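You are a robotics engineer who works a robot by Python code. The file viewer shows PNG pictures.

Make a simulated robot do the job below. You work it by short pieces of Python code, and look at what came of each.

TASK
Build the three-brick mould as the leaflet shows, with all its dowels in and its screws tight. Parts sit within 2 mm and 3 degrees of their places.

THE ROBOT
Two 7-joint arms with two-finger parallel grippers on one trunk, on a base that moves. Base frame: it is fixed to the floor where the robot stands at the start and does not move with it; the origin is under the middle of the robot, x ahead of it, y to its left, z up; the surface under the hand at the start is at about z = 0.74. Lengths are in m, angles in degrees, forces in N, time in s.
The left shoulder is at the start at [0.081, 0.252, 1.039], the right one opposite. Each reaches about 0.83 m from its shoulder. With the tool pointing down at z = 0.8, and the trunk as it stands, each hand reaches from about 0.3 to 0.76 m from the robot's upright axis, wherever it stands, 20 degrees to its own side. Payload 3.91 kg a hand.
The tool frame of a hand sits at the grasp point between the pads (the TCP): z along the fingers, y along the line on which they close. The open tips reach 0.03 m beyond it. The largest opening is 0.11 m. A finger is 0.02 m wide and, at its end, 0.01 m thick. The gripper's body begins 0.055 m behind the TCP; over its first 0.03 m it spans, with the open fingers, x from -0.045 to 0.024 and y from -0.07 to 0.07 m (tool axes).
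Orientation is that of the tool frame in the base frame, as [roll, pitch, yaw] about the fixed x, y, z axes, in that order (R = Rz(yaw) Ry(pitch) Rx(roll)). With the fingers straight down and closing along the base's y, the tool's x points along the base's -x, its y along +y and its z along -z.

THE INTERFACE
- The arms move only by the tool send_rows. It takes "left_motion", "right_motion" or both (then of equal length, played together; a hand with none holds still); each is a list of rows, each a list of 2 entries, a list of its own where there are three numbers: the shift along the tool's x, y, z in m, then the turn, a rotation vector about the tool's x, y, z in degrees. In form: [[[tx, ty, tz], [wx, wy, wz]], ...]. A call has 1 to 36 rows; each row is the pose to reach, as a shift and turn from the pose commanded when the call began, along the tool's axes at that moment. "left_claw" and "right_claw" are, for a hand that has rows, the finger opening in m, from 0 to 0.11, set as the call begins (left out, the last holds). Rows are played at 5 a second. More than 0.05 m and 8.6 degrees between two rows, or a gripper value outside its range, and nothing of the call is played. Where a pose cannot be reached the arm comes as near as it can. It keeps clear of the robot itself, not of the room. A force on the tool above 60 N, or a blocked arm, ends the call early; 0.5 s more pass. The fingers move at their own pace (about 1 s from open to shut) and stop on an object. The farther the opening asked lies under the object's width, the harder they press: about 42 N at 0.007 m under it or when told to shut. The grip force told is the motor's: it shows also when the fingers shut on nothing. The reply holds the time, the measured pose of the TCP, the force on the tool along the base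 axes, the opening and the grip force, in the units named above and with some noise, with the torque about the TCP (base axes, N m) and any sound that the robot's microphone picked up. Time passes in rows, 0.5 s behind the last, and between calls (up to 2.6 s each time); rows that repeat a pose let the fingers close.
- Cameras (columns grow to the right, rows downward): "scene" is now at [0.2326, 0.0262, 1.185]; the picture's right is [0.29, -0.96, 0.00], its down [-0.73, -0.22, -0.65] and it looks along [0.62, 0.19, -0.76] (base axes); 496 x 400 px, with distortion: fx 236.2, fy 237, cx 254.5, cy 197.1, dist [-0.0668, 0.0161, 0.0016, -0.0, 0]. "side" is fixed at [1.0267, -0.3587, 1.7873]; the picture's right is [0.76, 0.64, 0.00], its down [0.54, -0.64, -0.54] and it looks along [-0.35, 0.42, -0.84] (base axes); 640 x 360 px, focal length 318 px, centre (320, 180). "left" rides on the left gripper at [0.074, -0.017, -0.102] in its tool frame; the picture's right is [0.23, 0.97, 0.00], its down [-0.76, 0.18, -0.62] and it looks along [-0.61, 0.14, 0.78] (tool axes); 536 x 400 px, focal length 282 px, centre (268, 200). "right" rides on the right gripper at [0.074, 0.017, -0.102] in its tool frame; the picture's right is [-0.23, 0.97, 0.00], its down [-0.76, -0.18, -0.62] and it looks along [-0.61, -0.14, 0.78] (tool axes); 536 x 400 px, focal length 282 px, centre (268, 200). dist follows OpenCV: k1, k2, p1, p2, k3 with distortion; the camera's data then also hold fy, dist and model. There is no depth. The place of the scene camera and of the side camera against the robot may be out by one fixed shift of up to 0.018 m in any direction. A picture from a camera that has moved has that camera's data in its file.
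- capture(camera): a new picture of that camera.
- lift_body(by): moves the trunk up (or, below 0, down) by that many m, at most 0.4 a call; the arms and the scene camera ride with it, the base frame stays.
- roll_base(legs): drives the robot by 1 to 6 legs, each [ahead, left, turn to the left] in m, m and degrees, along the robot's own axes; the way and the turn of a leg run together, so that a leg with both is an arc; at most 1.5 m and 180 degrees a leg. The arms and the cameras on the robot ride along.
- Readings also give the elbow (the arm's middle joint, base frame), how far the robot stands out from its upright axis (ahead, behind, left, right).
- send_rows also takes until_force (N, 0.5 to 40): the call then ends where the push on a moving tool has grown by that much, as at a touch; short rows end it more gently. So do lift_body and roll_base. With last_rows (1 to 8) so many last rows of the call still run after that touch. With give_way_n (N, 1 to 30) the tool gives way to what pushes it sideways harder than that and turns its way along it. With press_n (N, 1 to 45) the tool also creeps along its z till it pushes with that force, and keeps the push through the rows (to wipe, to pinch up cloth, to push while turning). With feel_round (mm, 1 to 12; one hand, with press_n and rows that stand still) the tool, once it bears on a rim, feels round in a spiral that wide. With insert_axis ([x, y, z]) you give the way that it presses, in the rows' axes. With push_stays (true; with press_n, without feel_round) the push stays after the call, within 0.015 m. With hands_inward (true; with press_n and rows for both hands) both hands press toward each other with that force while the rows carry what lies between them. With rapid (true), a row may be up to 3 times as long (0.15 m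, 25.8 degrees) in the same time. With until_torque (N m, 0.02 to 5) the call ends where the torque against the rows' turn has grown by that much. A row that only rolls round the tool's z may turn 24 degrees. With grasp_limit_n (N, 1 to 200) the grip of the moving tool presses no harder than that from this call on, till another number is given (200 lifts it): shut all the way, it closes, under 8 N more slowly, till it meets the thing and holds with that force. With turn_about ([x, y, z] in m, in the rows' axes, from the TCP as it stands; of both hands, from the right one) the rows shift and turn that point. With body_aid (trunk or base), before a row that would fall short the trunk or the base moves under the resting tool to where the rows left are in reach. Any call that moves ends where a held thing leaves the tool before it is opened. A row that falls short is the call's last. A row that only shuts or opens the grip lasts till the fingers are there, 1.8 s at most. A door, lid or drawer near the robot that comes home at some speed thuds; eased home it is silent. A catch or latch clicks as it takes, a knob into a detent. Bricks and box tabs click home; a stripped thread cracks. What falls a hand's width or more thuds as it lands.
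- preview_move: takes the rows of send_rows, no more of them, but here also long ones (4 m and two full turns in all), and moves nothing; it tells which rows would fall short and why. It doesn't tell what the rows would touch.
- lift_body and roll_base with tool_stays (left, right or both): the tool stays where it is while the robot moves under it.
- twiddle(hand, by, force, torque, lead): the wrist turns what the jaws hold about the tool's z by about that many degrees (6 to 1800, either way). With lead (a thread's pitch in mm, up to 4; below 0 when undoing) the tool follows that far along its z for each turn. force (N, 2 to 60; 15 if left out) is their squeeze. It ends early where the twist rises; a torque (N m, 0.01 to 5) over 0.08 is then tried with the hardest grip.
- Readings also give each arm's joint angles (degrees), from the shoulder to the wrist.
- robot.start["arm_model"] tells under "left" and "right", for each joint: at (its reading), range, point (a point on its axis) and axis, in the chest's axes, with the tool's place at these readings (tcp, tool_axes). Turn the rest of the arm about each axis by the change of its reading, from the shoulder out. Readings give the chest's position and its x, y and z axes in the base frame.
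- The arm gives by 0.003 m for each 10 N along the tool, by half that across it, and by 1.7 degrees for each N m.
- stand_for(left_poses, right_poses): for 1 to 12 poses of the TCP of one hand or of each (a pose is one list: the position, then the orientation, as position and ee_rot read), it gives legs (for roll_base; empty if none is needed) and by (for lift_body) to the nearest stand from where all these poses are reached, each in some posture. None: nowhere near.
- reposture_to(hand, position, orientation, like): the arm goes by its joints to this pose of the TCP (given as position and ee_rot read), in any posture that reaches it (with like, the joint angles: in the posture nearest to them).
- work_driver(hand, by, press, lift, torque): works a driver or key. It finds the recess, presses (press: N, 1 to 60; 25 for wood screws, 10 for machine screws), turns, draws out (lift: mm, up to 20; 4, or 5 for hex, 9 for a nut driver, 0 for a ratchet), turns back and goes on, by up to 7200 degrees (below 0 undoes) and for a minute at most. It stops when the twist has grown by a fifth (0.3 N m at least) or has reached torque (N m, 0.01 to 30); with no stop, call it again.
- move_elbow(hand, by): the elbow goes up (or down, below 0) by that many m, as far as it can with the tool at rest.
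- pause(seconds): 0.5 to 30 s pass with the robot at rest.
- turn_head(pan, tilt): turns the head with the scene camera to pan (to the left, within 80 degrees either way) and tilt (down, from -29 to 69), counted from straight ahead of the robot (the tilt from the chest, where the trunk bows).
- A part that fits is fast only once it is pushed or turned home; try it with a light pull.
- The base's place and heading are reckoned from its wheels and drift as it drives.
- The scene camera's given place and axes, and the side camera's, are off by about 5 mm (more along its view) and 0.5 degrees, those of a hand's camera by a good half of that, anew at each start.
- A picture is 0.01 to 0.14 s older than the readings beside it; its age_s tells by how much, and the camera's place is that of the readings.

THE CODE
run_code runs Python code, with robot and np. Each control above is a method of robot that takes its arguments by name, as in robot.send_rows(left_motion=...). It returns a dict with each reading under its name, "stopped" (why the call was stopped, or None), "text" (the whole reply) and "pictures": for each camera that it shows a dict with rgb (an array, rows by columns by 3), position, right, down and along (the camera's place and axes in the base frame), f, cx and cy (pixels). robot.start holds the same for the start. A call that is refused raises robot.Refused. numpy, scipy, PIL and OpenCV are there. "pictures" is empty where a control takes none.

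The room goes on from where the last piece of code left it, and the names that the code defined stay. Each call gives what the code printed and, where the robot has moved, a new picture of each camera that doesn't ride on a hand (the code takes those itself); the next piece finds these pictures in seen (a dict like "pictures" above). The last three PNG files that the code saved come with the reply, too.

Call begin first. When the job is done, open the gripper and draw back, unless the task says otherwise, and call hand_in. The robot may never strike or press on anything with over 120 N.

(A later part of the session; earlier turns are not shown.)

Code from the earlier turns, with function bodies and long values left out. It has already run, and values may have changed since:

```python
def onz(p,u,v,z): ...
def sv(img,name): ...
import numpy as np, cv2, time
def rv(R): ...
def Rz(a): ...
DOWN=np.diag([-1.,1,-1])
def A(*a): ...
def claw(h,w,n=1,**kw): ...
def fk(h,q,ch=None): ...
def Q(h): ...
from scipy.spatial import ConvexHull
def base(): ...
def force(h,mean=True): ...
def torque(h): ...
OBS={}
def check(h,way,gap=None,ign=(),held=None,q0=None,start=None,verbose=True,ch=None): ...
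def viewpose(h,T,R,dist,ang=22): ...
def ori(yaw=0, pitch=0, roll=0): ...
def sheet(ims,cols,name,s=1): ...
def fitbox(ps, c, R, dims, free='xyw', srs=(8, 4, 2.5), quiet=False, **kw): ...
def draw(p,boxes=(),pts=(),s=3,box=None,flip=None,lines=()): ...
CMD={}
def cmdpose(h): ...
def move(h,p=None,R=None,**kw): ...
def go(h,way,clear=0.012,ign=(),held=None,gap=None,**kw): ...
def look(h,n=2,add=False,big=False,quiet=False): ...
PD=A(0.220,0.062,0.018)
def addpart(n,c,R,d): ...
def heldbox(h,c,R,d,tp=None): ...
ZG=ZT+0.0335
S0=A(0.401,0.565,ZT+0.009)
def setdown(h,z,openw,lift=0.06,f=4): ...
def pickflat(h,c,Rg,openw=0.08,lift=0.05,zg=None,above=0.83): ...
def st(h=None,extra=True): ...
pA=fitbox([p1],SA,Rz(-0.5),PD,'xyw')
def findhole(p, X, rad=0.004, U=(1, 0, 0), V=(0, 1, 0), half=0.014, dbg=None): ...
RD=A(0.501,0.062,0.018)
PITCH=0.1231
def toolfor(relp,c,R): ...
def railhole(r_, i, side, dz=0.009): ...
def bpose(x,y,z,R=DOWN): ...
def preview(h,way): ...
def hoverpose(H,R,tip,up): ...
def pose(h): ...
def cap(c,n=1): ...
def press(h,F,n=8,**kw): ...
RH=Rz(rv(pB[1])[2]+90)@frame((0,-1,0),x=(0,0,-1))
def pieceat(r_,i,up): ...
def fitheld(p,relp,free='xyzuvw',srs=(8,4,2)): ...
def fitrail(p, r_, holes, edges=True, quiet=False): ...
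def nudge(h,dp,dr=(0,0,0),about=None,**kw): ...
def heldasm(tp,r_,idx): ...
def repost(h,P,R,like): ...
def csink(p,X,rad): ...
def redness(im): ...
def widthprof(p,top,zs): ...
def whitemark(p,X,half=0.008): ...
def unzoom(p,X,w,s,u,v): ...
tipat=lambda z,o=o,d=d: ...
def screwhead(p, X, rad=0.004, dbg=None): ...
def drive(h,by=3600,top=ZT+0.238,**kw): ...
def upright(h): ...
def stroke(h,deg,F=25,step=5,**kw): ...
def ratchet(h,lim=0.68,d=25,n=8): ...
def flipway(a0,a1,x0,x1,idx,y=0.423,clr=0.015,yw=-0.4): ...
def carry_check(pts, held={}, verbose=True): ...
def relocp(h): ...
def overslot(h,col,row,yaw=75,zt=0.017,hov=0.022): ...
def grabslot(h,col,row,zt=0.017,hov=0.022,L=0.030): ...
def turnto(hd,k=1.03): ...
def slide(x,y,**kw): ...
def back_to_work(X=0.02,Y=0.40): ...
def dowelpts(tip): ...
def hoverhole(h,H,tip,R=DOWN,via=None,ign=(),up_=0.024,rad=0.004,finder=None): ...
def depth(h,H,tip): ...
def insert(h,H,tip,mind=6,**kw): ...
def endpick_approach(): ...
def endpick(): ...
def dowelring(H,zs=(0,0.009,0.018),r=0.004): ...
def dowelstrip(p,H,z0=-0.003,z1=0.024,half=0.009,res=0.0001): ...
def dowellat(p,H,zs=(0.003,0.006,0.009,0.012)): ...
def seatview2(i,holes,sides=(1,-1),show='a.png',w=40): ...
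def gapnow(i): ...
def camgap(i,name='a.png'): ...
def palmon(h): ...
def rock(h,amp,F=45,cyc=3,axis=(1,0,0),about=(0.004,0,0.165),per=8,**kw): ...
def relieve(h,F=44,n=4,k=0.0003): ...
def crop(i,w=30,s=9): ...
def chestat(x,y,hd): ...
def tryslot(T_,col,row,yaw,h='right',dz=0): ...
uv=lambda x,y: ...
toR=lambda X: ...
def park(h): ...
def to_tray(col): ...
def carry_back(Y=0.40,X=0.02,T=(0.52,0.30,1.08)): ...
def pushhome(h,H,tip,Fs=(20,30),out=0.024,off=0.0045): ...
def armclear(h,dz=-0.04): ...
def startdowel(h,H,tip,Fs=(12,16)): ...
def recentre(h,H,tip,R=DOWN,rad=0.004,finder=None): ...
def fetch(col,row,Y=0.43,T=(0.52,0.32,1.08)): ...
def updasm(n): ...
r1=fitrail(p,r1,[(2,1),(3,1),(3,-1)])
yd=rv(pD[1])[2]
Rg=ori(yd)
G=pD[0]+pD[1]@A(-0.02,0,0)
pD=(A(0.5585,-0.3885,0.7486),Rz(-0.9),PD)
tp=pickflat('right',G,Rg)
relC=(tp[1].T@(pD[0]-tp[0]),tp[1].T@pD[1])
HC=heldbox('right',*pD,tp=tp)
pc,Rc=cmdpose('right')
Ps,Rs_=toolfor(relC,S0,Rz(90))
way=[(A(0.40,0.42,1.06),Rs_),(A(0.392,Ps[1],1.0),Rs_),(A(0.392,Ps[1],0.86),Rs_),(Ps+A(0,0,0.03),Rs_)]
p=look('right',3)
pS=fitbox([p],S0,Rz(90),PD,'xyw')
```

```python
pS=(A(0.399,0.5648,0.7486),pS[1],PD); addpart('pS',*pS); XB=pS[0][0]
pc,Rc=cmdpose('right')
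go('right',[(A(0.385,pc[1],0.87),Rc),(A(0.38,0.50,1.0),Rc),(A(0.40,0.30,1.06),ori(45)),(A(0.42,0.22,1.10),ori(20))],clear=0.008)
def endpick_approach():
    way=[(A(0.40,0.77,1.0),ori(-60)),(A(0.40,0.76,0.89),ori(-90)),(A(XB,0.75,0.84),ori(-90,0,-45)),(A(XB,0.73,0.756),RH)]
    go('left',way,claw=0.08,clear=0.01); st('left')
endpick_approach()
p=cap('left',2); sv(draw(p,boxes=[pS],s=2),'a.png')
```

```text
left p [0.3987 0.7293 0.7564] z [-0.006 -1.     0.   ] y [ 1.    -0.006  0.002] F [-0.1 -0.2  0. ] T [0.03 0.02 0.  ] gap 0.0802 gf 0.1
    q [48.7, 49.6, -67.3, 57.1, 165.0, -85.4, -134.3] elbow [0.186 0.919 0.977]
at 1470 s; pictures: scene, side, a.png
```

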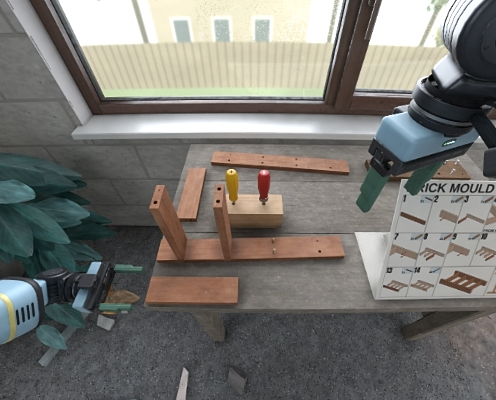

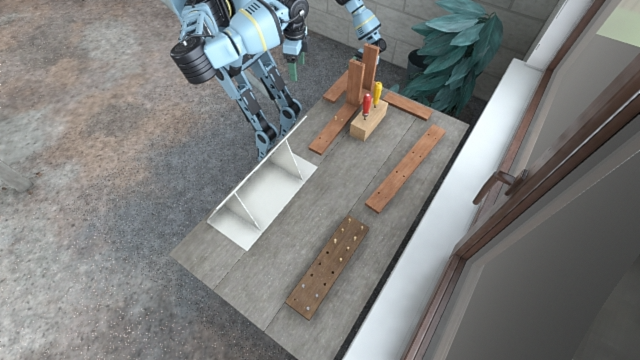

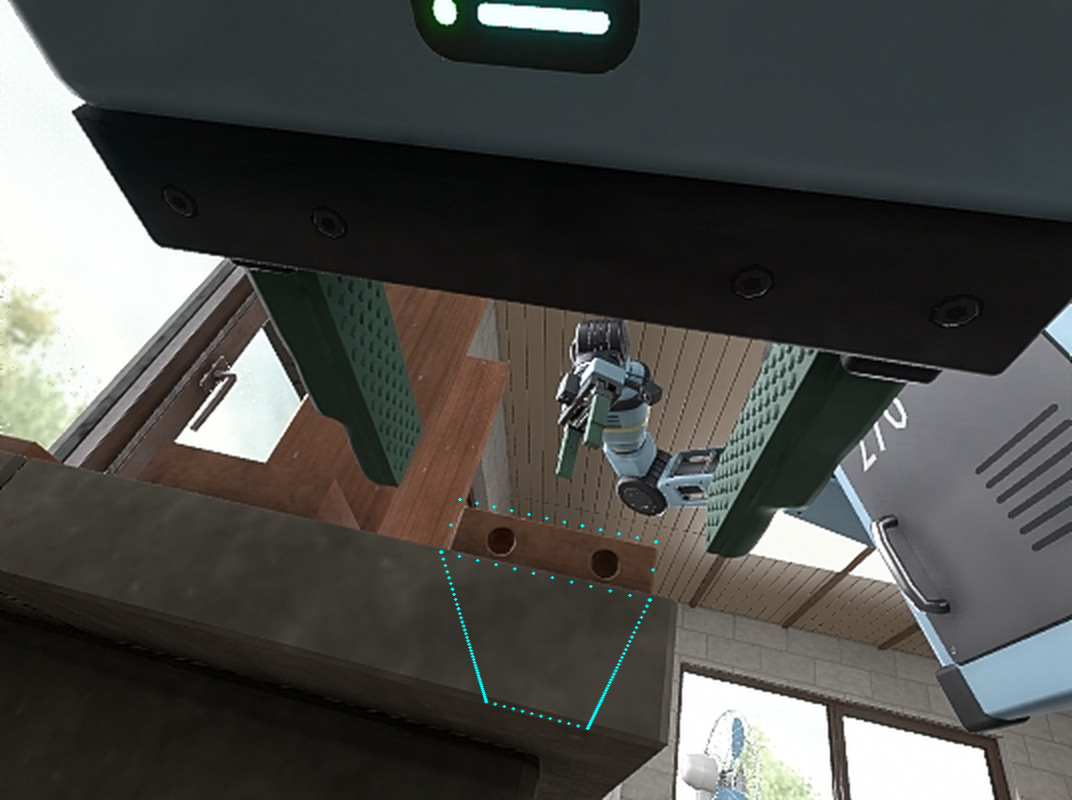

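```python
relB=endpick(); HP=heldbox('left',relB[0],relB[1],PD,tp=(np.zeros(3),np.eye(3)))
go('left',[(A(0.37,0.66,0.88),RH),(A(0.37,0.63,0.99),ori(-90,0,-45)),(A(0.38,0.55,1.03),ori(-90))],held=HP)
print(carry_check([(0.02,0.36,0)],held={'left':HP})); slide(0.02,0.36); print(base())
P,R=viewpose('right',railhole(r1,2,0,0.02),Rz(45)@ori(0,42,0),0.265)
way=[(A(0.38,0.20,1.0),ori(30,20,0)),(P+A(-0.03,-0.04,0.04),R),(P,R)]
print(check('right',way,gap=0.09)); print(preview('right',way))
```

```text
left p [0.3992 0.6363 0.7527] z [-0.01 -1.   -0.  ] y [ 1.   -0.01  0.  ] F [-0.1  0.  -0.1] T [-0.03 -0.01  0.02] gap 0.062 gf 41.7
left p [0.3995 0.6362 0.7927] z [-0.008 -1.    -0.005] y [ 1.    -0.008  0.   ] F [ 0.3 -0.3 -1.6] T [ 0.12  0.02 -0.01] gap 0.062 gf 41.6
  carry [(('left', 'p1'), 0.05), (('left', 'piece'), 0.05), (('right', 'leaflet'), 0.069), (('left', 'r1'), 0.089)]
0.049584661226781956
[0.0216 0.3605 0.0308]
  check right ikfail 5 q [  94.   41. -109.  128.   20.  -52.   67.] [('leaflet/body', 0.042), ('leaflet/fing', 0.043), ('leaflet/arm', 0.053), ('r1/fing', 0.071)]
(np.float64(0.04249398420963768), 5, array([  93.7924,   41.4355, -108.8571,  128.343 ,   20.0253,  -51.9685,   66.6053]))
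right hand would fall short: row 3 (row 3: joint 4 at its end (1 is at the shoulder); short by 0.038 m and 11.0 degrees; another posture of the arm reaches the last pose; with body_aid the robot looks for a place from which the rows are in reach)
at 1483 s; pictures: scene, side
```

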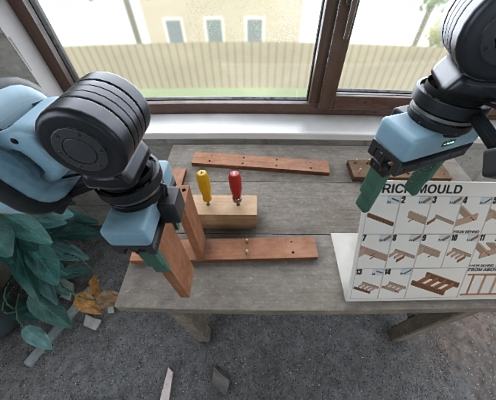

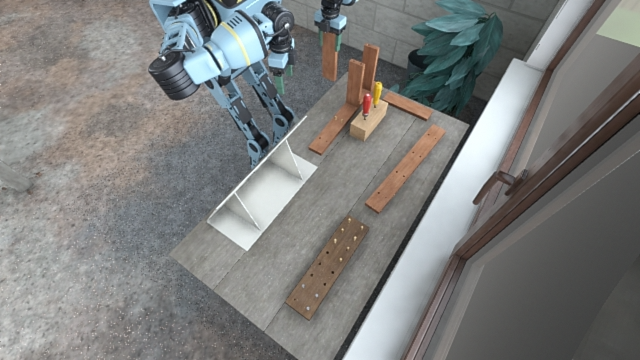

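```python
Ph,Rh=toolfor(relB,*pieceat(r1,2,0.045))
go('left',[(A(0.40,0.40,1.03),ori(-90)),(A(0.44,Ph[1],1.03),Rh),(Ph+A(0,0,0.035),Rh),(Ph,Rh)],held=HP); st('left')
addpart('held',*pieceat(r1,2,0.045),PD)
way=[(A(0.44,0.20,1.08),ori(20,5,0)),(A(0.44,0.25,0.96),Rz(35)@ori(0,20,0)),(P+A(0,-0.015,0.02),R),(P,R)]
print(check('right',way,gap=0.09)); print(preview('right',way))
go('right',way,claw=0.09); del OBS['held']; st('right')
p=look('right',2); r1=fitrail(p,r1,[(3,1),(3,-1)])
pl=cap('left',3); b,relB=fitheld(pl,relB); print(relB)
e,a,bot=seatview2(2,[(3,1),(3,-1)])
```

```text
left p [0.516  0.3614 0.9845] z [-0.014 -0.006 -1.   ] y [ 1.     0.025 -0.014] F [-0.3  0.7 -1.3] T [-0.    0.03  0.02] gap 0.062 gf 42.1
    q [105.6, 11.4, -83.1, 85.7, 84.2, -95.0, -15.0] elbow [0.403 0.651 1.152]
  check right ikfail 0 q [  87.   43. -101.  128.   22.  -54.   60.] [('leaflet/fing', 0.034), ('leaflet/body', 0.041), ('leaflet/arm', 0.05), ('held/body', 0.053)]
(np.float64(0.03375296611706036), 0, array([  86.927 ,   42.8582, -101.1703,  128.4392,   21.7236,  -54.0291,   59.9913]))
every row is in reach
right p [0.424  0.2942 0.8584] z [ 0.475  0.472 -0.743] y [-0.705  0.709  0.   ] F [-0.7  0.7 -0.4] T [ 0.02 -0.01 -0.04] gap 0.0895 gf 0.0
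    q [86.0, 42.6, -100.5, 128.2, 21.8, -54.4, 59.7] elbow [ 0.311 -0.096  1.066]
  loc right n 53 inl 52 med 0.04 d [0.47 1.33 0.41 0.02 0.01 0.02]
  rail right [0.5127 0.3911 0.7486] yaw 91.47 holes 0
  box c [0.5141 0.3651 0.9093] rv [ 67.52  70.32 -68.81] dims [0.22  0.062 0.018] n 276 med 0.08 sd [0.03 0.06 0.11 0.03 0.02 0.14]
(array([0.0029, 0.0004, 0.0735]), array([[-0.0009,  0.0025, -1.    ],
       [ 0.0011,  1.    ,  0.0025],
       [ 1.    , -0.0011, -0.0009]]))
code145:11: RuntimeWarning: Mean of empty slice
  la=[dowellat(pr,railhole(rr,i,s_)) for s_ in sides]; rr=(rr[0]+U*(la[0] if np.isfinite(la[0]) else np.nanmean(la)),rr[1],rr[2])
  fitbox: no edges
lat [nan nan] left [nan nan nan] right [nan nan nan] joint [nan nan nan] ang [ 0.34 -0.74 -0.13]
Traceback (most recent call last):
  File "code169", line 9, in <module>
    e,a,bot=seatview2(2,[(3,1),(3,-1)])
            ~~~~~~~~~^^^^^^^^^^^^^^^^^^
  File "code145", line 16, in seatview2
    sheet([zoom(pl,railhole(rl,i,0),w,7,boxes=[rl,bl]),zoom(pr,railhole(rr,i,0,0.02),w,7,boxes=[br],pts=[railhole(rr,i,1,0.009+0.019),br[0]+br[1]@A(.11,-.016,0)])],2,show)
           ~~~~^^^^^^^^^^^^^^^^^^^^^^^^^^^^^^^^^^^^^^^
ValueError: cannot convert float NaN to integer
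at 1488 s; pictures: scene, side
```

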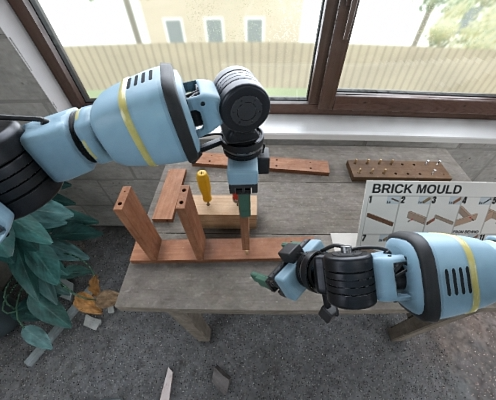

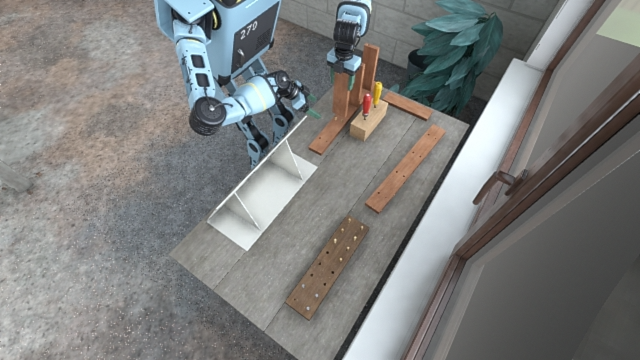

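```python
def fitrail(p,r_,holes,edges=True,quiet=False):
    if edges: r_=fitbox([p],*r_,'xw',srs=(5,2.5),quiet=True,internal=True)
    M=[];O=[]
    for i,s_ in holes:
        f=findhole(p,railhole(r_,i,s_),0.002 if i in(0,3) and s_<0 else 0.004,half=0.011)
        if f and f[2]>0.3: M.append(A((1.5-i)*PITCH,0.016*s_,0.009)); O.append(f[0])
    if M:
        M=np.array(M);O=np.array(O); R=r_[1]
        if np.ptp(M[:,0])>0.1:
            a=(M-M.mean(0))@R.T; b_=O-O.mean(0); R=Rz(np.degrees(np.arctan2((a[:,0]*b_[:,1]-a[:,1]*b_[:,0]).sum(),(a[:,:2]*b_[:,:2]).sum())))@R
        c=O.mean(0)-R@M.mean(0); c[2]=r_[0][2]; r_=(c,R,r_[2])
    if not quiet: print('  rail',p['cam'],r_[0],'yaw %.2f'%rv(r_[1])[2],'holes',len(M))
    return r_
r1=(A(0.5118,0.4245,0.7486),Rz(91.47),RD); r1=fitrail(p,r1,[(3,1),(3,-1)])
e,a,bot=seatview2(2,[(3,1),(3,-1)])
```

```text
rail right [0.5118 0.4253 0.7486] yaw 91.48 holes 2
lat [0.7 0.6] left [ -2.   -2.7 -41.7] right [ -5.4  -4.1 -41.8] joint [ -2.   -1.5 -43.4] ang [ 0.34 -0.74 -0.13]
at 1488 s; pictures: a.png
```

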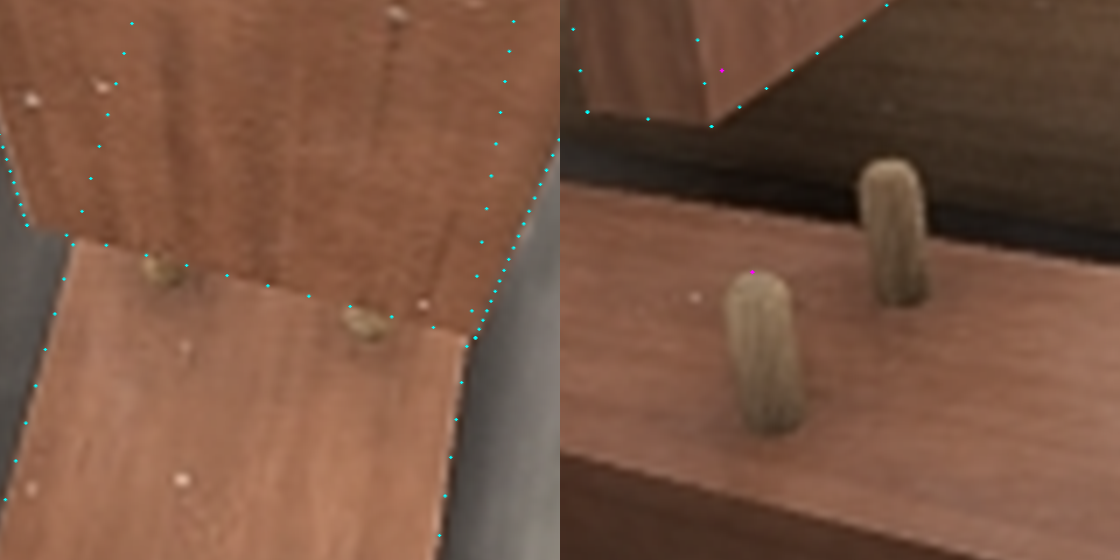

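```python
nudge('left',A(e[0],e[1],e[2]+0.030),a*0.8,about=bot,step=0.007,hold=2)
e,a,bot=seatview2(2,[(3,1),(3,-1)])
nudge('left',A(e[0],e[1],e[2]+0.024),a*0.5,about=bot,step=0.007,hold=2)
e,a,bot=seatview2(2,[(3,1),(3,-1)])
```

```text
lat [0.9 0.8] left [  0.9  -1.3 -28.5] right [ -2.9  -3.9 -27.6] joint [  0.9  -1.  -29.5] ang [-0.13 -0.12 -0.11]
lat [0.9 0.9] left [ -0.1  -0.1 -22.6] right [ -3.9  -3.1 -21.7] joint [ -0.1  -0.2 -23.8] ang [-0.13 -0.14 -0.08]
at 1490 s; pictures: scene, side, a.png
```

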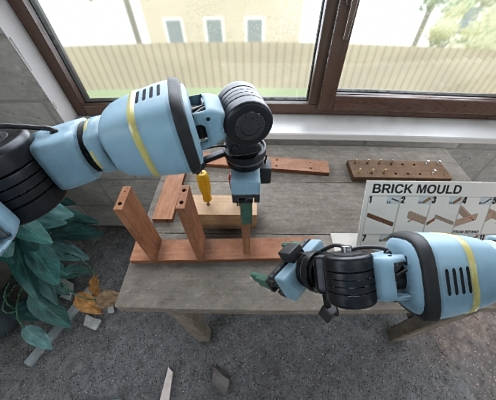

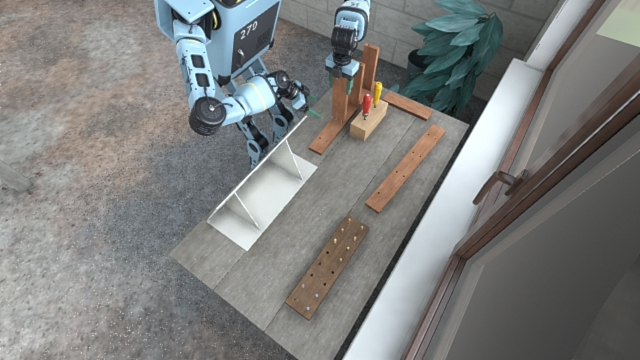

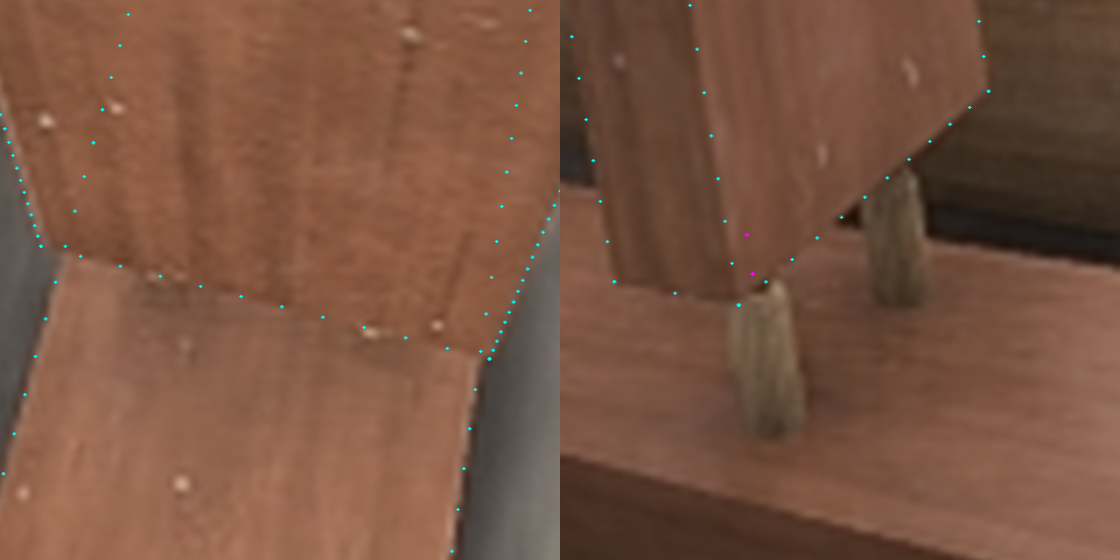

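```python
r=nudge('left',A(0,0,-0.014),step=0.0015,until_force=4); g=gapnow(2); print('gap',g,force('left'))
press('left',10,8); g=gapnow(2); print('gap',g,force('left'),torque('left'))
if g<15.5:
    for F in(20,30): press('left',F,8); print('gap',gapnow(2),force('left').round(1))
```

```text
stopped: stopped in row 10 (left hand): the force on the tool changed by as much as was asked
gap 12.8 [ 0.   0.  -2.8]
gap 11.9 [-0.4611  0.5972  7.65  ] [ 0.1498  0.0077 -0.12  ]
gap 11.2 [-1.   1.6 16.8]
gap 8.5 [-1.5  3.4 26.4]
at 1498 s; pictures: scene, side, a.png
```

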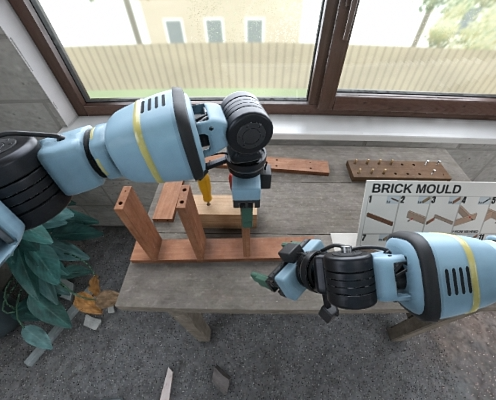

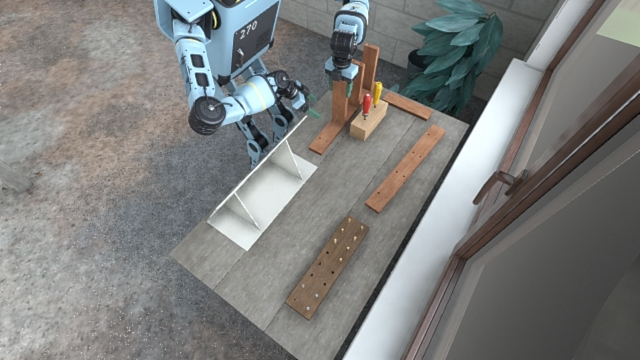

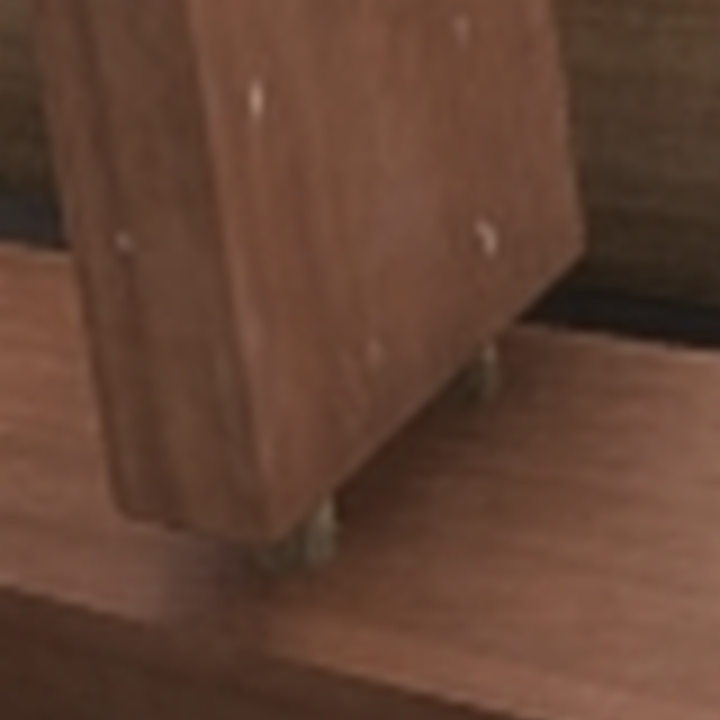

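```python
palmon('left')
for F in (30,44): r=press('left',F,8)
relieve('left'); print('z',pose('left')[0],force('left').round(1)); ims=[crop(2)]
for k in range(7):
    r=rock('left',1.3,F=44,cyc=4); print('z',pose('left')[0],force('left').round(1),torque('left').round(2))
    if k in(2,4,5,6): ims.append(crop(2))
    if r['stopped']: break
sheet(ims[-3:],3,'a.png')
```

```text
stopped: stopped in row 11 (left hand): the force on the tool changed by as much as was asked
left p [0.5129 0.3572 0.9321] z [-0.002  0.002 -1.   ] y [ 1.     0.023 -0.002] F [-0.2  0.2 -0.1] T [ 0.01 -0.02  0.02] gap 0.0618 gf 42.2
z [0.5117 0.3571 0.9297] [-0.8  1.8 42.9]
z [0.5121 0.3567 0.9273] [-0.7  1.6 43.5] [0.35 0.35 0.01]
z [0.5119 0.3572 0.925 ] [-1.3  1.3 43.6] [0.39 0.33 0.  ]
z [0.5125 0.3576 0.924 ] [ 0.7  1.1 43.6] [0.35 0.43 0.03]
z [0.511  0.3569 0.923 ] [-1.1  1.2 44.2] [0.39 0.34 0.05]
z [0.5107 0.3557 0.9229] [-0.6  0.8 43.7] [0.36 0.32 0.05]
z [0.5109 0.357  0.9216] [ 0.6  1.4 43.4] [0.36 0.51 0.04]
z [0.5109 0.357  0.9216] [ 2.2  1.3 43.8] [0.41 0.59 0.02]
at 1559 s; pictures: scene, side, a.png
```

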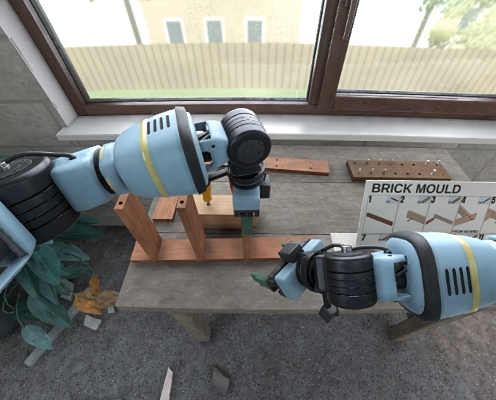

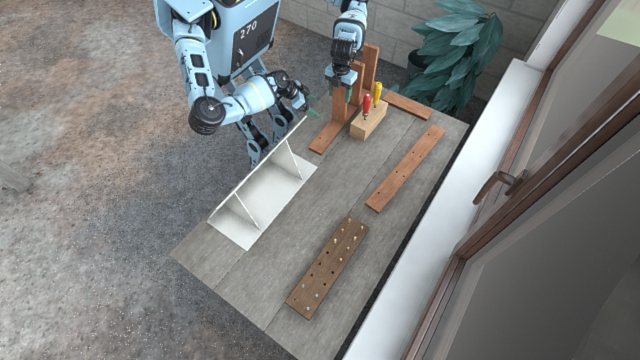

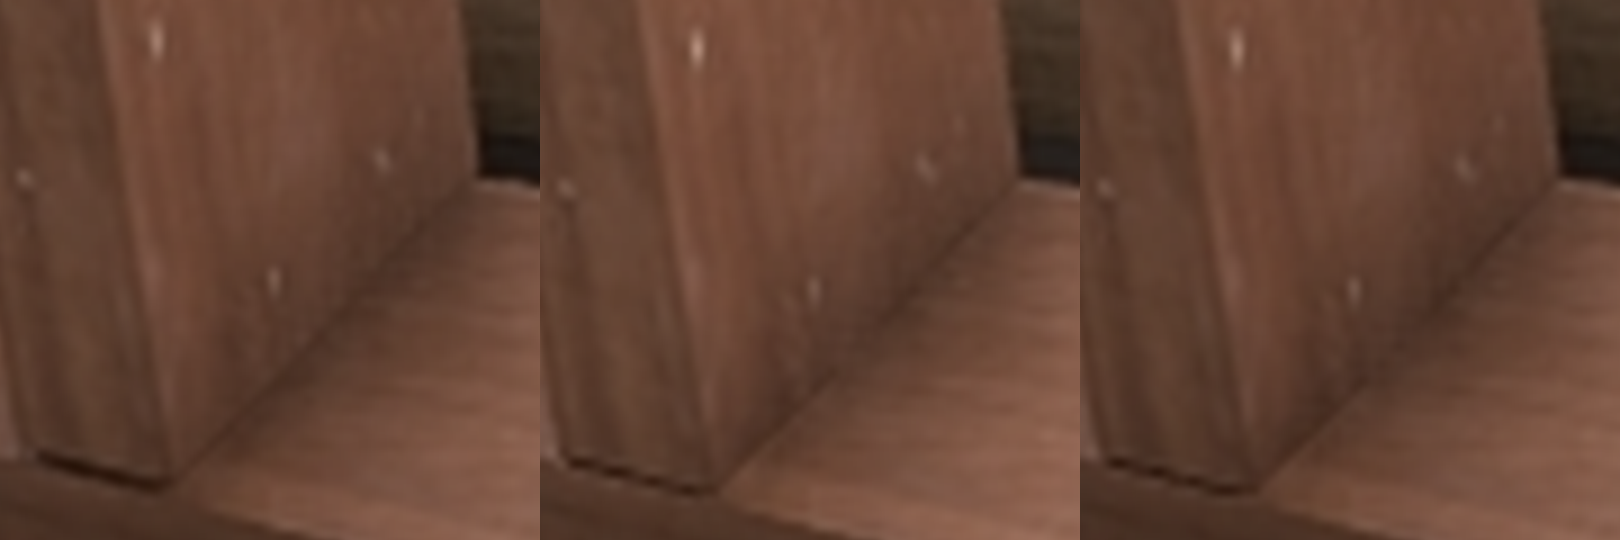

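```python
r=rock('left',0.6,F=44,cyc=2); print(pose('left')[0])
def letgo():
    press('left',3,7); claw('left',0.085,2); CMD['left']=None
    pc,Rc=cmdpose('left'); move('left',pc+A(0,0,0.14),Rc,step=0.015); st('left',False)
letgo(); updasm(3)
go('left',[(A(0.47,0.45,1.11),ori(-60)),bpose(0.40,0.33,1.12)])
pc,Rc=cmdpose('right'); go('right',[(A(0.44,0.26,0.96),Rz(35)@ori(0,20,0)),(A(0.46,0.25,1.10),ori(15,5,0))],claw=0.05)
from scipy.spatial import HalfspaceIntersection
print(np.unique(HalfspaceIntersection(OBS['leaflet'],A(0.46,-0.1,0.8)).intersections.round(3),axis=0))
TIP,p=fetch(3,1,Y=0.43,T=(0.52,0.27,1.10))
r1=fitrail(p,r1,[(3,1),(3,-1)]); updasm(3); st('right')
```

```text
[0.5109 0.3571 0.9216]
  !! left off its aim by [-1.4 -1.  -3.1] 0.0 F [-0.2 -0.8  0.4]
left p [0.5113 0.3571 1.0604] z [ 0.002 -0.003 -1.   ] y [1.    0.021 0.002] F [-0.2 -0.8  0.4] T [-0.01  0.02 -0.01] gap 0.0849 gf 0.1
[[ 0.37  -0.305  0.74 ]
 [ 0.37   0.128  0.74 ]
 [ 0.502 -0.305  1.022]
 [ 0.502  0.128  1.022]
 [ 0.53  -0.305  1.022]
 [ 0.53   0.128  1.022]
 [ 0.572 -0.305  0.74 ]
 [ 0.572  0.128  0.74 ]]
  carry [(('left', 'leaflet'), 0.066), (('right', 'leaflet'), 0.069), (('left', 'piece'), 0.111), (('left', 'p1'), 0.111)]
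  coarse z 31.9 ang 0.00 [ 3. 12. -0.]
  loc right n 317 inl 301 med 0.06 d [ 1.08 -0.16 -1.   -0.03 -0.04  0.27]
  drift [3.5 9.2 0.3]
  coarse z 32.7 ang -0.75 [-2.  3. -0.]
  loc right n 329 inl 325 med 0.04 d [-0.38 -0.24  0.44 -0.07 -0.1   0.32]
  drift [-6.7  5.6 -0.4]
  coarse z 34.1 ang 0.00 [-0.  2. -0.]
  loc right n 321 inl 315 med 0.04 d [ 0.44 -0.58 -0.72  0.07 -0.02  0.07]
  drift [1.1 1.1 0.1]
base [ 0.4331 -0.6897 78.1461]
  servo err [-0.9 -0.1 -0.1] [-0.02 -0.03  0.06] 77
  servo err [-0.9 -0.1 -0.1] [-0.08 -0.02  0.09] 77
  servo err [ 0.2 -0.3  1.1] [-0.07 -0.04  0.08] 73
  servo err [ 0.3 -0.2 -0.4] [-0.1  -0.    0.09] 79
  top in tool [ 0.1  0.3 16.8] n 60
right p [ 0.8479 -0.1587  0.8003] z [-0.  0. -1.] y [-0.985  0.175  0.   ] F [ 0.1  0.2 -0.1] T [ 0.   -0.03 -0.02] gap 0.0063 gf 42.1
right p [ 0.8468 -0.1583  0.8184] z [-0.002  0.    -1.   ] y [-0.985  0.173  0.002] F [ 0.6 -0.9  0.2] T [0.01 0.01 0.01] gap 0.0063 gf 42.0
right p [ 0.847  -0.1574  0.8788] z [-0.004 -0.001 -1.   ] y [-0.985  0.173  0.003] F [-0.2 -0.4  0.3] T [-0.    0.01  0.01] gap 0.0063 gf 41.6
tip [0.0001 0.     0.0468]
  carry [(('left', 'leaflet'), 0.067), (('right', 'leaflet'), 0.068), (('left', 'piece'), 0.112), (('left', 'p1'), 0.112)]
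  coarse z 32.7 ang 0.75 [-3.  7. -0.]
  loc right n 301 inl 301 med 0.05 d [ 0.7   0.53  0.63 -0.09  0.04  0.18]
  drift [-2.5 -2.6  0.9]
base [ 0.0195  0.4378 -0.2323]
  coarse z 27.9 ang 0.75 [ 2. -3. -0.]
  loc right n 260 inl 240 med 0.09 d [ 0.78  0.87 -0.21 -0.12  0.07 -0.29]
  drift [ 1.7 -7.2  0.5]
  rail right [0.5112 0.4254 0.7486] yaw 91.58 holes 2
right p [0.5215 0.2673 1.0995] z [-0.     0.002 -1.   ] y [-0.009  1.     0.002] F [ 0.6  0.  -0.5] T [ 0.01  0.01 -0.02] gap 0.0063 gf 41.8
    q [119.3, 34.7, -82.4, 96.5, 97.7, -101.1, 62.4] elbow [0.358 0.013 1.227]
at 1632 s; pictures: scene, side, a.png, pick.png
```

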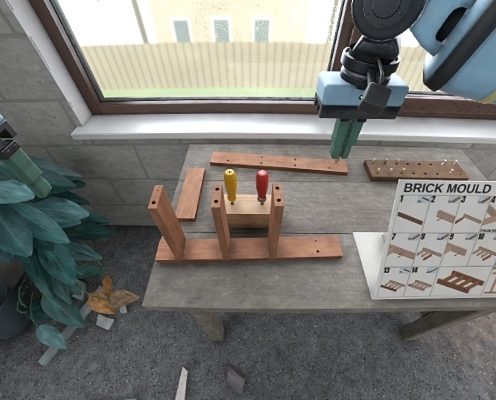

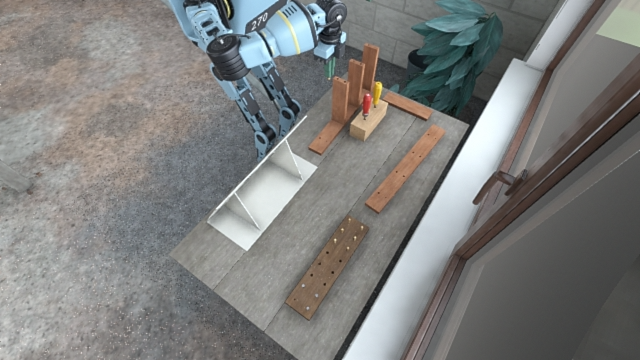

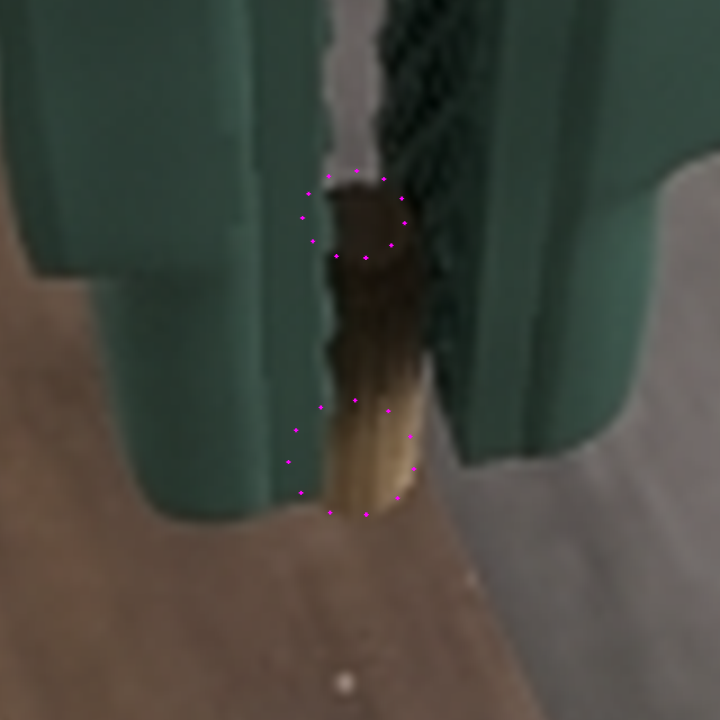

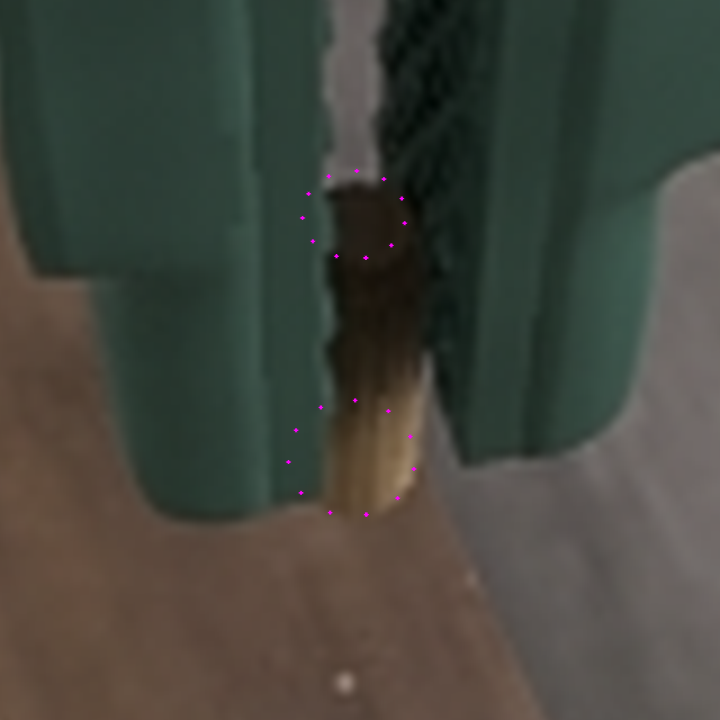

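```python
H=railhole(r1,3,1); Ph=hoverpose(H,DOWN,TIP,-0.012)
def trystand(T_,way,h='right',dz=0,**kw):
    ch=chestat(*T_); ch=(ch[0]+A(0,0,dz),ch[1]); tp,tR,_,_=fk(h,Q(h),ch)
    return check(h,way,start=(tp,tR),ch=ch,**kw)
for T_ in (tuple(base()),(-0.03,0.44,0),(-0.01,0.44,-12),(-0.04,0.44,-12)):
    print(T_); trystand(T_,[(Ph+A(0,0,0.3),DOWN),(Ph,DOWN)],ign=('r1','table'))
```

```text
(np.float64(0.021348060257322735), np.float64(0.4307406230651484), np.float64(0.231256906705271))
  check right ikfail 0 q [ 91.  37. -97.  95.  72. -73.  61.] [('leaflet/arm', -0.018), ('leaflet/body', 0.04), ('block/body', 0.041), ('p2/body', 0.041)]
(-0.03, 0.44, 0)
  check right ikfail 0 q [ 92.  33. -95.  81.  76. -72.  51.] [('leaflet/arm', -0.009), ('leaflet/body', 0.04), ('block/body', 0.041), ('p2/body', 0.041)]
(-0.01, 0.44, -12)
  check right ikfail 0 q [ 93.  16. -97.  71.  77. -73.  45.] [('leaflet/arm', -0.003), ('leaflet/body', 0.04), ('block/body', 0.041), ('p2/body', 0.041)]
(-0.04, 0.44, -12)
  check right ikfail 0 q [ 93.  11. -96.  60.  79. -73.  39.] [('leaflet/arm', 0.003), ('leaflet/body', 0.04), ('block/body', 0.041), ('p2/body', 0.041)]
at 1632 s; pictures: none, as the robot has not moved
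```

```python
from scipy.spatial import cKDTree
def hullpts(eq,inner,d=0.006):
    V=HalfspaceIntersection(eq,inner).intersections; hl=ConvexHull(V); out=[]
    for s in hl.simplices:
        a,b,c=V[s]; n=int(max(np.linalg.norm(b-a),np.linalg.norm(c-a),np.linalg.norm(c-b))/d)+2
        u,v=np.meshgrid(np.linspace(0,1,n),np.linspace(0,1,n)); m=u+v<=1.0001; out.append(a+u[m][:,None]*(b-a)+v[m][:,None]*(c-a))
    return np.vstack(out)
LEAF=cKDTree(hullpts(OBS['leaflet'],A(0.46,-0.1,0.8))); LEAFEQ=OBS['leaflet']
_sd=lambda eq,P:(P@eq[:,:3].T+eq[:,3]).max(1)
def sdist(eq,P):
    d=_sd(eq,P)
    if eq is LEAFEQ and len(P)<60: return np.where(d>0,LEAF.query(P)[0],d)
    return d
for T_ in (tuple(base()),(-0.03,0.44,0),(-0.01,0.44,-12),(-0.04,0.44,-12),(-0.02,0.44,-22)):
    print(T_); trystand(T_,[(Ph+A(0,0,0.3),DOWN),(Ph,DOWN)],ign=('r1','table'))
```

```text
(np.float64(0.021348060257322735), np.float64(0.4307406230651484), np.float64(0.231256906705271))
  check right ikfail 0 q [ 91.  37. -97.  95.  72. -73.  61.] [('leaflet/arm', -0.003), ('leaflet/body', 0.04), ('block/body', 0.041), ('p2/body', 0.041)]
(-0.03, 0.44, 0)
  check right ikfail 0 q [ 92.  33. -95.  81.  76. -72.  51.] [('leaflet/arm', 0.01), ('leaflet/body', 0.04), ('block/body', 0.041), ('p2/body', 0.041)]
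(-0.01, 0.44, -12)
  check right ikfail 0 q [ 93.  16. -97.  71.  77. -73.  45.] [('leaflet/arm', 0.019), ('leaflet/body', 0.04), ('block/body', 0.041), ('p2/body', 0.041)]
(-0.04, 0.44, -12)
  check right ikfail 0 q [ 93.  11. -96.  60.  79. -73.  39.] [('leaflet/arm', 0.028), ('leaflet/body', 0.04), ('block/body', 0.041), ('p2/body', 0.041)]
(-0.02, 0.44, -22)
  check right ikfail 0 q [ 93.  -3. -97.  49.  80. -73.  32.] [('leaflet/arm', 0.035), ('leaflet/body', 0.04), ('block/body', 0.041), ('p2/body', 0.041)]
at 1632 s; pictures: none, as the robot has not moved
```

```python
print(carry_check([(-0.04,0.44,0),(-0.04,0.44,-14)]))
slide(-0.04,0.44); turnto(-14)
go('right',[(A(0.50,0.245,1.08),DOWN)]); p=relocp('right'); r1=fitrail(p,r1,[(3,1),(3,-1)]); updasm(3); print(base())
H=railhole(r1,3,1); Ph=hoverpose(H,DOWN,TIP,0.024)
go('right',[(A(Ph[0],Ph[1],0.90),DOWN)],held=dowelpts(TIP)); st('right'); print(armclear('right',-0.11))
H=hoverhole('right',H,TIP); st('right'); print(armclear('right'))
```

```text
carry [(('right', 'leaflet'), 0.073), (('right', 'p2'), 0.092), (('left', 'piece'), 0.112), (('left', 'p1'), 0.115)]
0.0727151255773314
  coarse z 27.9 ang 0.00 [ 3. -0. -0.]
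  loc right n 211 inl 196 med 0.08 d [-0.63  0.91  0.91 -0.12 -0.02  0.25]
  drift [ 1.5 -1.4  0.2]
  rail right [0.512  0.4253 0.7486] yaw 91.40 holes 2
[ -0.0405   0.4404 -13.7311]
right p [0.4995 0.2391 0.9004] z [-0.002 -0.002 -1.   ] y [-0.003  1.    -0.002] F [-0.3 -1.   0. ] T [ 0.   -0.02  0.04] gap 0.0063 gf 42.2
    q [102.6, 13.7, -91.6, 69.4, 82.9, -83.5, 42.4] elbow [0.257 0.059 1.127]
  check right ikfail 0 q [ 93.   9. -95.  58.  78. -74.  38.] [('leaflet/arm', 0.028), ('leaflet/body', 0.039), ('block/body', 0.041), ('p2/body', 0.042)]
0.02810657276999108
  hole [0.5028 0.24   0.7576] d 7.5 q 0.80 hole-tip [  1.3   0.8 -24.5] tilt [ 0.16 -0.07 -0.02]
  hole [0.5033 0.2405 0.7576] d 7.6 q 0.79 hole-tip [  1.3   0.8 -22.2] tilt [ 0.   -0.1  -0.19]
  e [1.29 0.82]
  hole [0.5005 0.2415 0.7576] d 7.5 q 0.78 hole-tip [ -0.4   0.  -21.3] tilt [ 0.14 -0.19 -0.16]
  hole [0.5008 0.2408 0.7576] d 7.5 q 0.77 hole-tip [ -0.5  -0.  -19. ] tilt [ 0.14 -0.03 -0.21]
  hole [0.5017 0.2402 0.7576] d 7.6 q 0.78 hole-tip [  0.3  -0.3 -22.7] tilt [ 0.05 -0.03 -0.05]
  e [-0.21 -0.12]
right p [0.5021 0.2409 0.8274] z [-0.002 -0.002 -1.   ] y [-0.003  1.    -0.002] F [-0.3 -0.4 -1.3] T [-0.01 -0.    0.03] gap 0.0063 gf 42.1
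    q [96.3, 10.4, -94.3, 61.9, 79.6, -76.9, 39.4] elbow [0.255 0.077 1.093]
  check right ikfail 0 q [ 93.   8. -95.  57.  78. -73.  37.] [('leaflet/arm', 0.028), ('block/body', 0.039), ('leaflet/body', 0.041), ('p2/body', 0.041)]
0.027666548456716136
at 1643 s; pictures: scene, side, a.png
```

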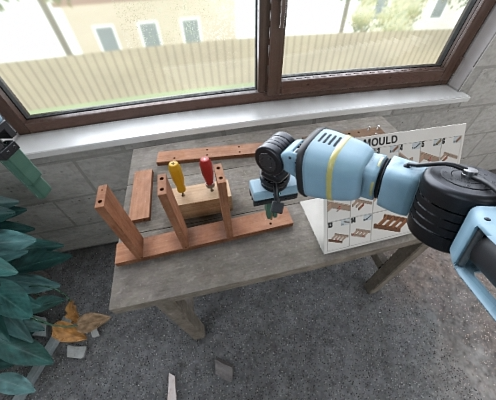

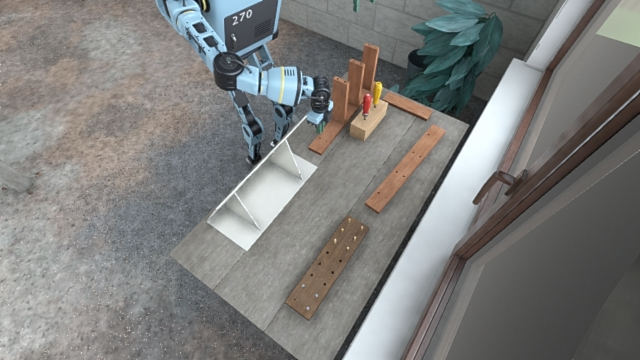

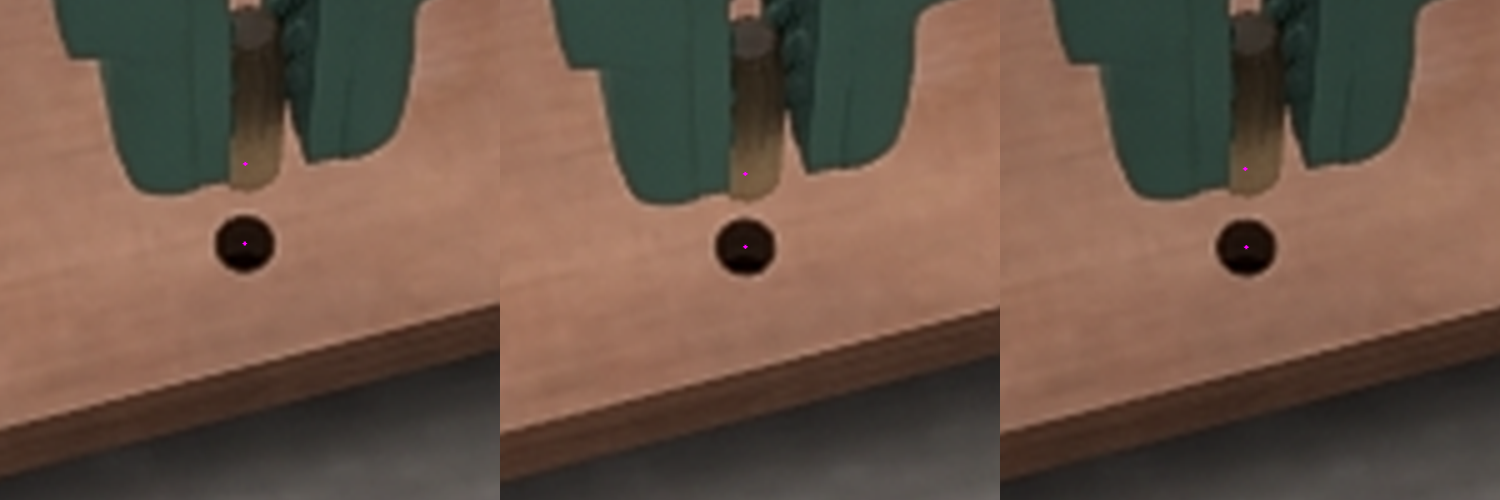

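```python
insert('right',H,TIP)
sc=cap('scene',2)
for u,v in((171,375),(174,399),(219,361),(230,378),(217,376),(200,338),(75,350),(102,342)): print((u,v),onz(sc,u,v,0.0).round(3))
pc,Rc=cmdpose('right'); go('right',[(A(pc[0],pc[1],1.11),Rc),bpose(0.50,-0.15,1.12)])
print(pA)
```

```text
stopped: stopped in row 9 (right hand): the force on the tool changed by as much as was asked
  touch depth 4.4 F [0.2 0.2 0.6]
  press 12 depth 6.2 F [-1.4 -1.3  9.8] gap 0.0063
  press 16 depth 8.4 F [-1.6 -2.1 14.8] gap 0.0063
  stopped: stopped in row 11 (right hand): the force on the tool changed by as much as was asked
  touch: stands out 22.3
  push 20 stands out 19.3 F [-3.1 -2.  17.2] gap 0.0
  push 30 stands out 18.6 F [-5.6 -3.3 28.1] gap 0.0
  eased: stands out 18.9 F [-1.1 -0.7  6.5]
(171, 375) [0.275 0.761 0.   ]
(174, 399) [0.183 0.752 0.   ]
(219, 361) [0.281 0.534 0.   ]
(230, 378) [0.203 0.495 0.   ]
(217, 376) [0.224 0.553 0.   ]
(200, 338) [0.4   0.613 0.   ]
(75, 350) [0.481 1.231 0.   ]
(102, 342) [0.489 1.101 0.   ]
(array([0.7186, 0.6207, 0.7486]), array([[ 1.    , -0.0055,  0.    ],
       [ 0.0055,  1.    ,  0.    ],
       [ 0.    ,  0.    ,  1.    ]]), array([0.22 , 0.062, 0.018]))
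at 1665 s; pictures: scene, side, a.png
```

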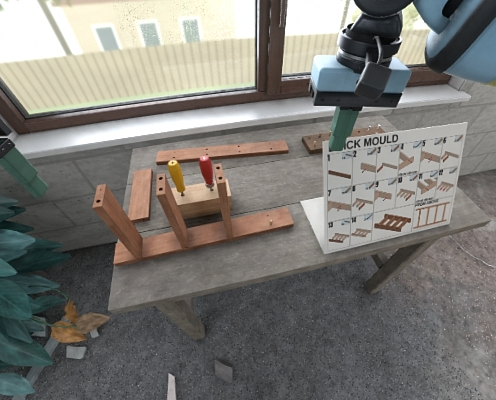

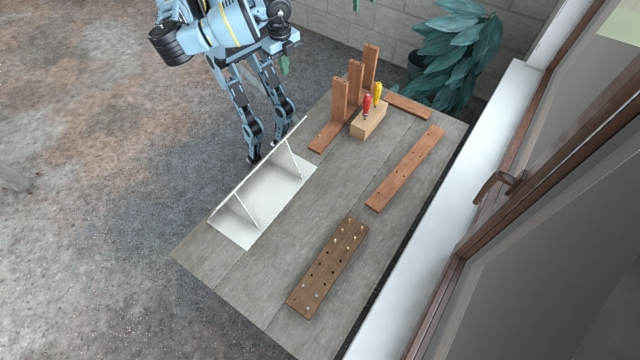

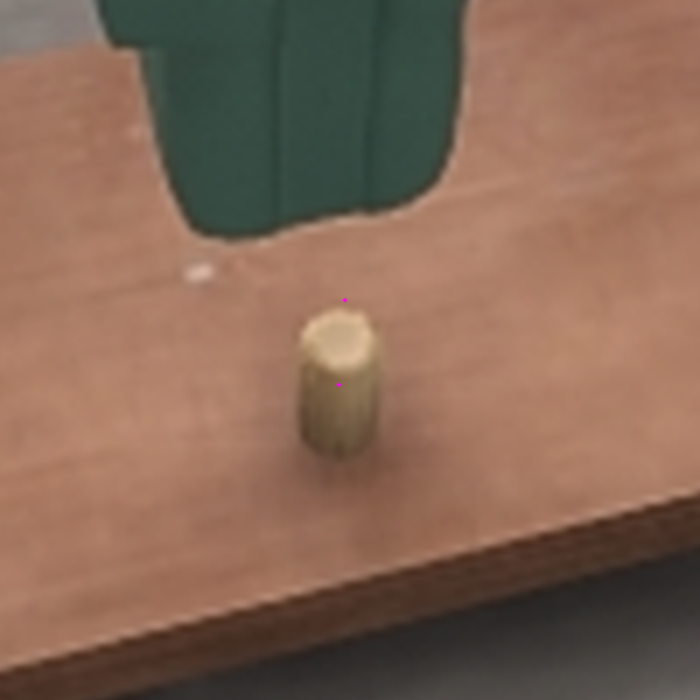

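```python
print(carry_check([(-0.04,0.44,0),(-0.02,0.32,0),(0.10,0.31,0)]))
turnto(0); slide(-0.02,0.31); slide(0.10,0.31); print(base())
go('left',[(A(0.66,0.62,1.06),DOWN)],claw=0.08); p=relocp('left'); pA=fitbox([p],*pA,'xyw'); sv(draw(p,boxes=[pA],s=2),'a.png')
ya=rv(pA[1])[2]; Rg=ori(ya); G=pA[0]+pA[1]@A(0.01,0,0)
way=[(A(G[0],G[1],0.98),Rg),(A(G[0],G[1],0.84),Rg)]
print(check('left',way+[(A(G[0],G[1],ZG),Rg)],gap=0.08,ign=('table','pA'))); print(preview('left',way+[(A(G[0],G[1],ZG),Rg)])); st('left')
```

```text
carry [(('right', 'leaflet'), 0.067), (('right', 'p2'), 0.112), (('left', 'piece'), 0.113), (('left', 'p1'), 0.113)]
0.06749692707787136
[ 0.1057  0.3046 -0.2351]
  coarse z 15.3 ang 0.00 [-6.  1. -0.]
  loc left n 32 inl 32 med 0.07 d [ 0.67  0.   -0.07 -0.06  0.02 -0.07]
  drift [-5.7  1.7 -0.1]
  box c [0.7183 0.6202 0.7486] rv [ 0.    0.   -0.37] dims [0.22  0.062 0.018] n 145 med 0.29 sd [0.14 0.12 0.1 ]
  check left ikfail 0 q [ 92.  28. -91.  46.  84. -70.  19.] [('piece/arm', -0.015), ('block/arm', 0.034), ('block/body', 0.04), ('block/cam', 0.045)]
(np.float64(-0.014607479279283131), 0, array([ 92.3121,  27.5842, -91.3746,  45.5363,  84.4872, -69.9048,  19.1166]))
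every row is in reach
left p [0.6555 0.6214 1.0604] z [-0.009  0.005 -1.   ] y [0.005 1.    0.005] F [ 0.5  0.1 -0.4] T [-0.02 -0.02 -0.01] gap 0.08 gf 0.0
    q [117.7, 48.3, -85.5, 86.3, 93.0, -99.1, 38.5] elbow [0.399 0.788 1.202]
at 1672 s; pictures: scene, side, a.png
```

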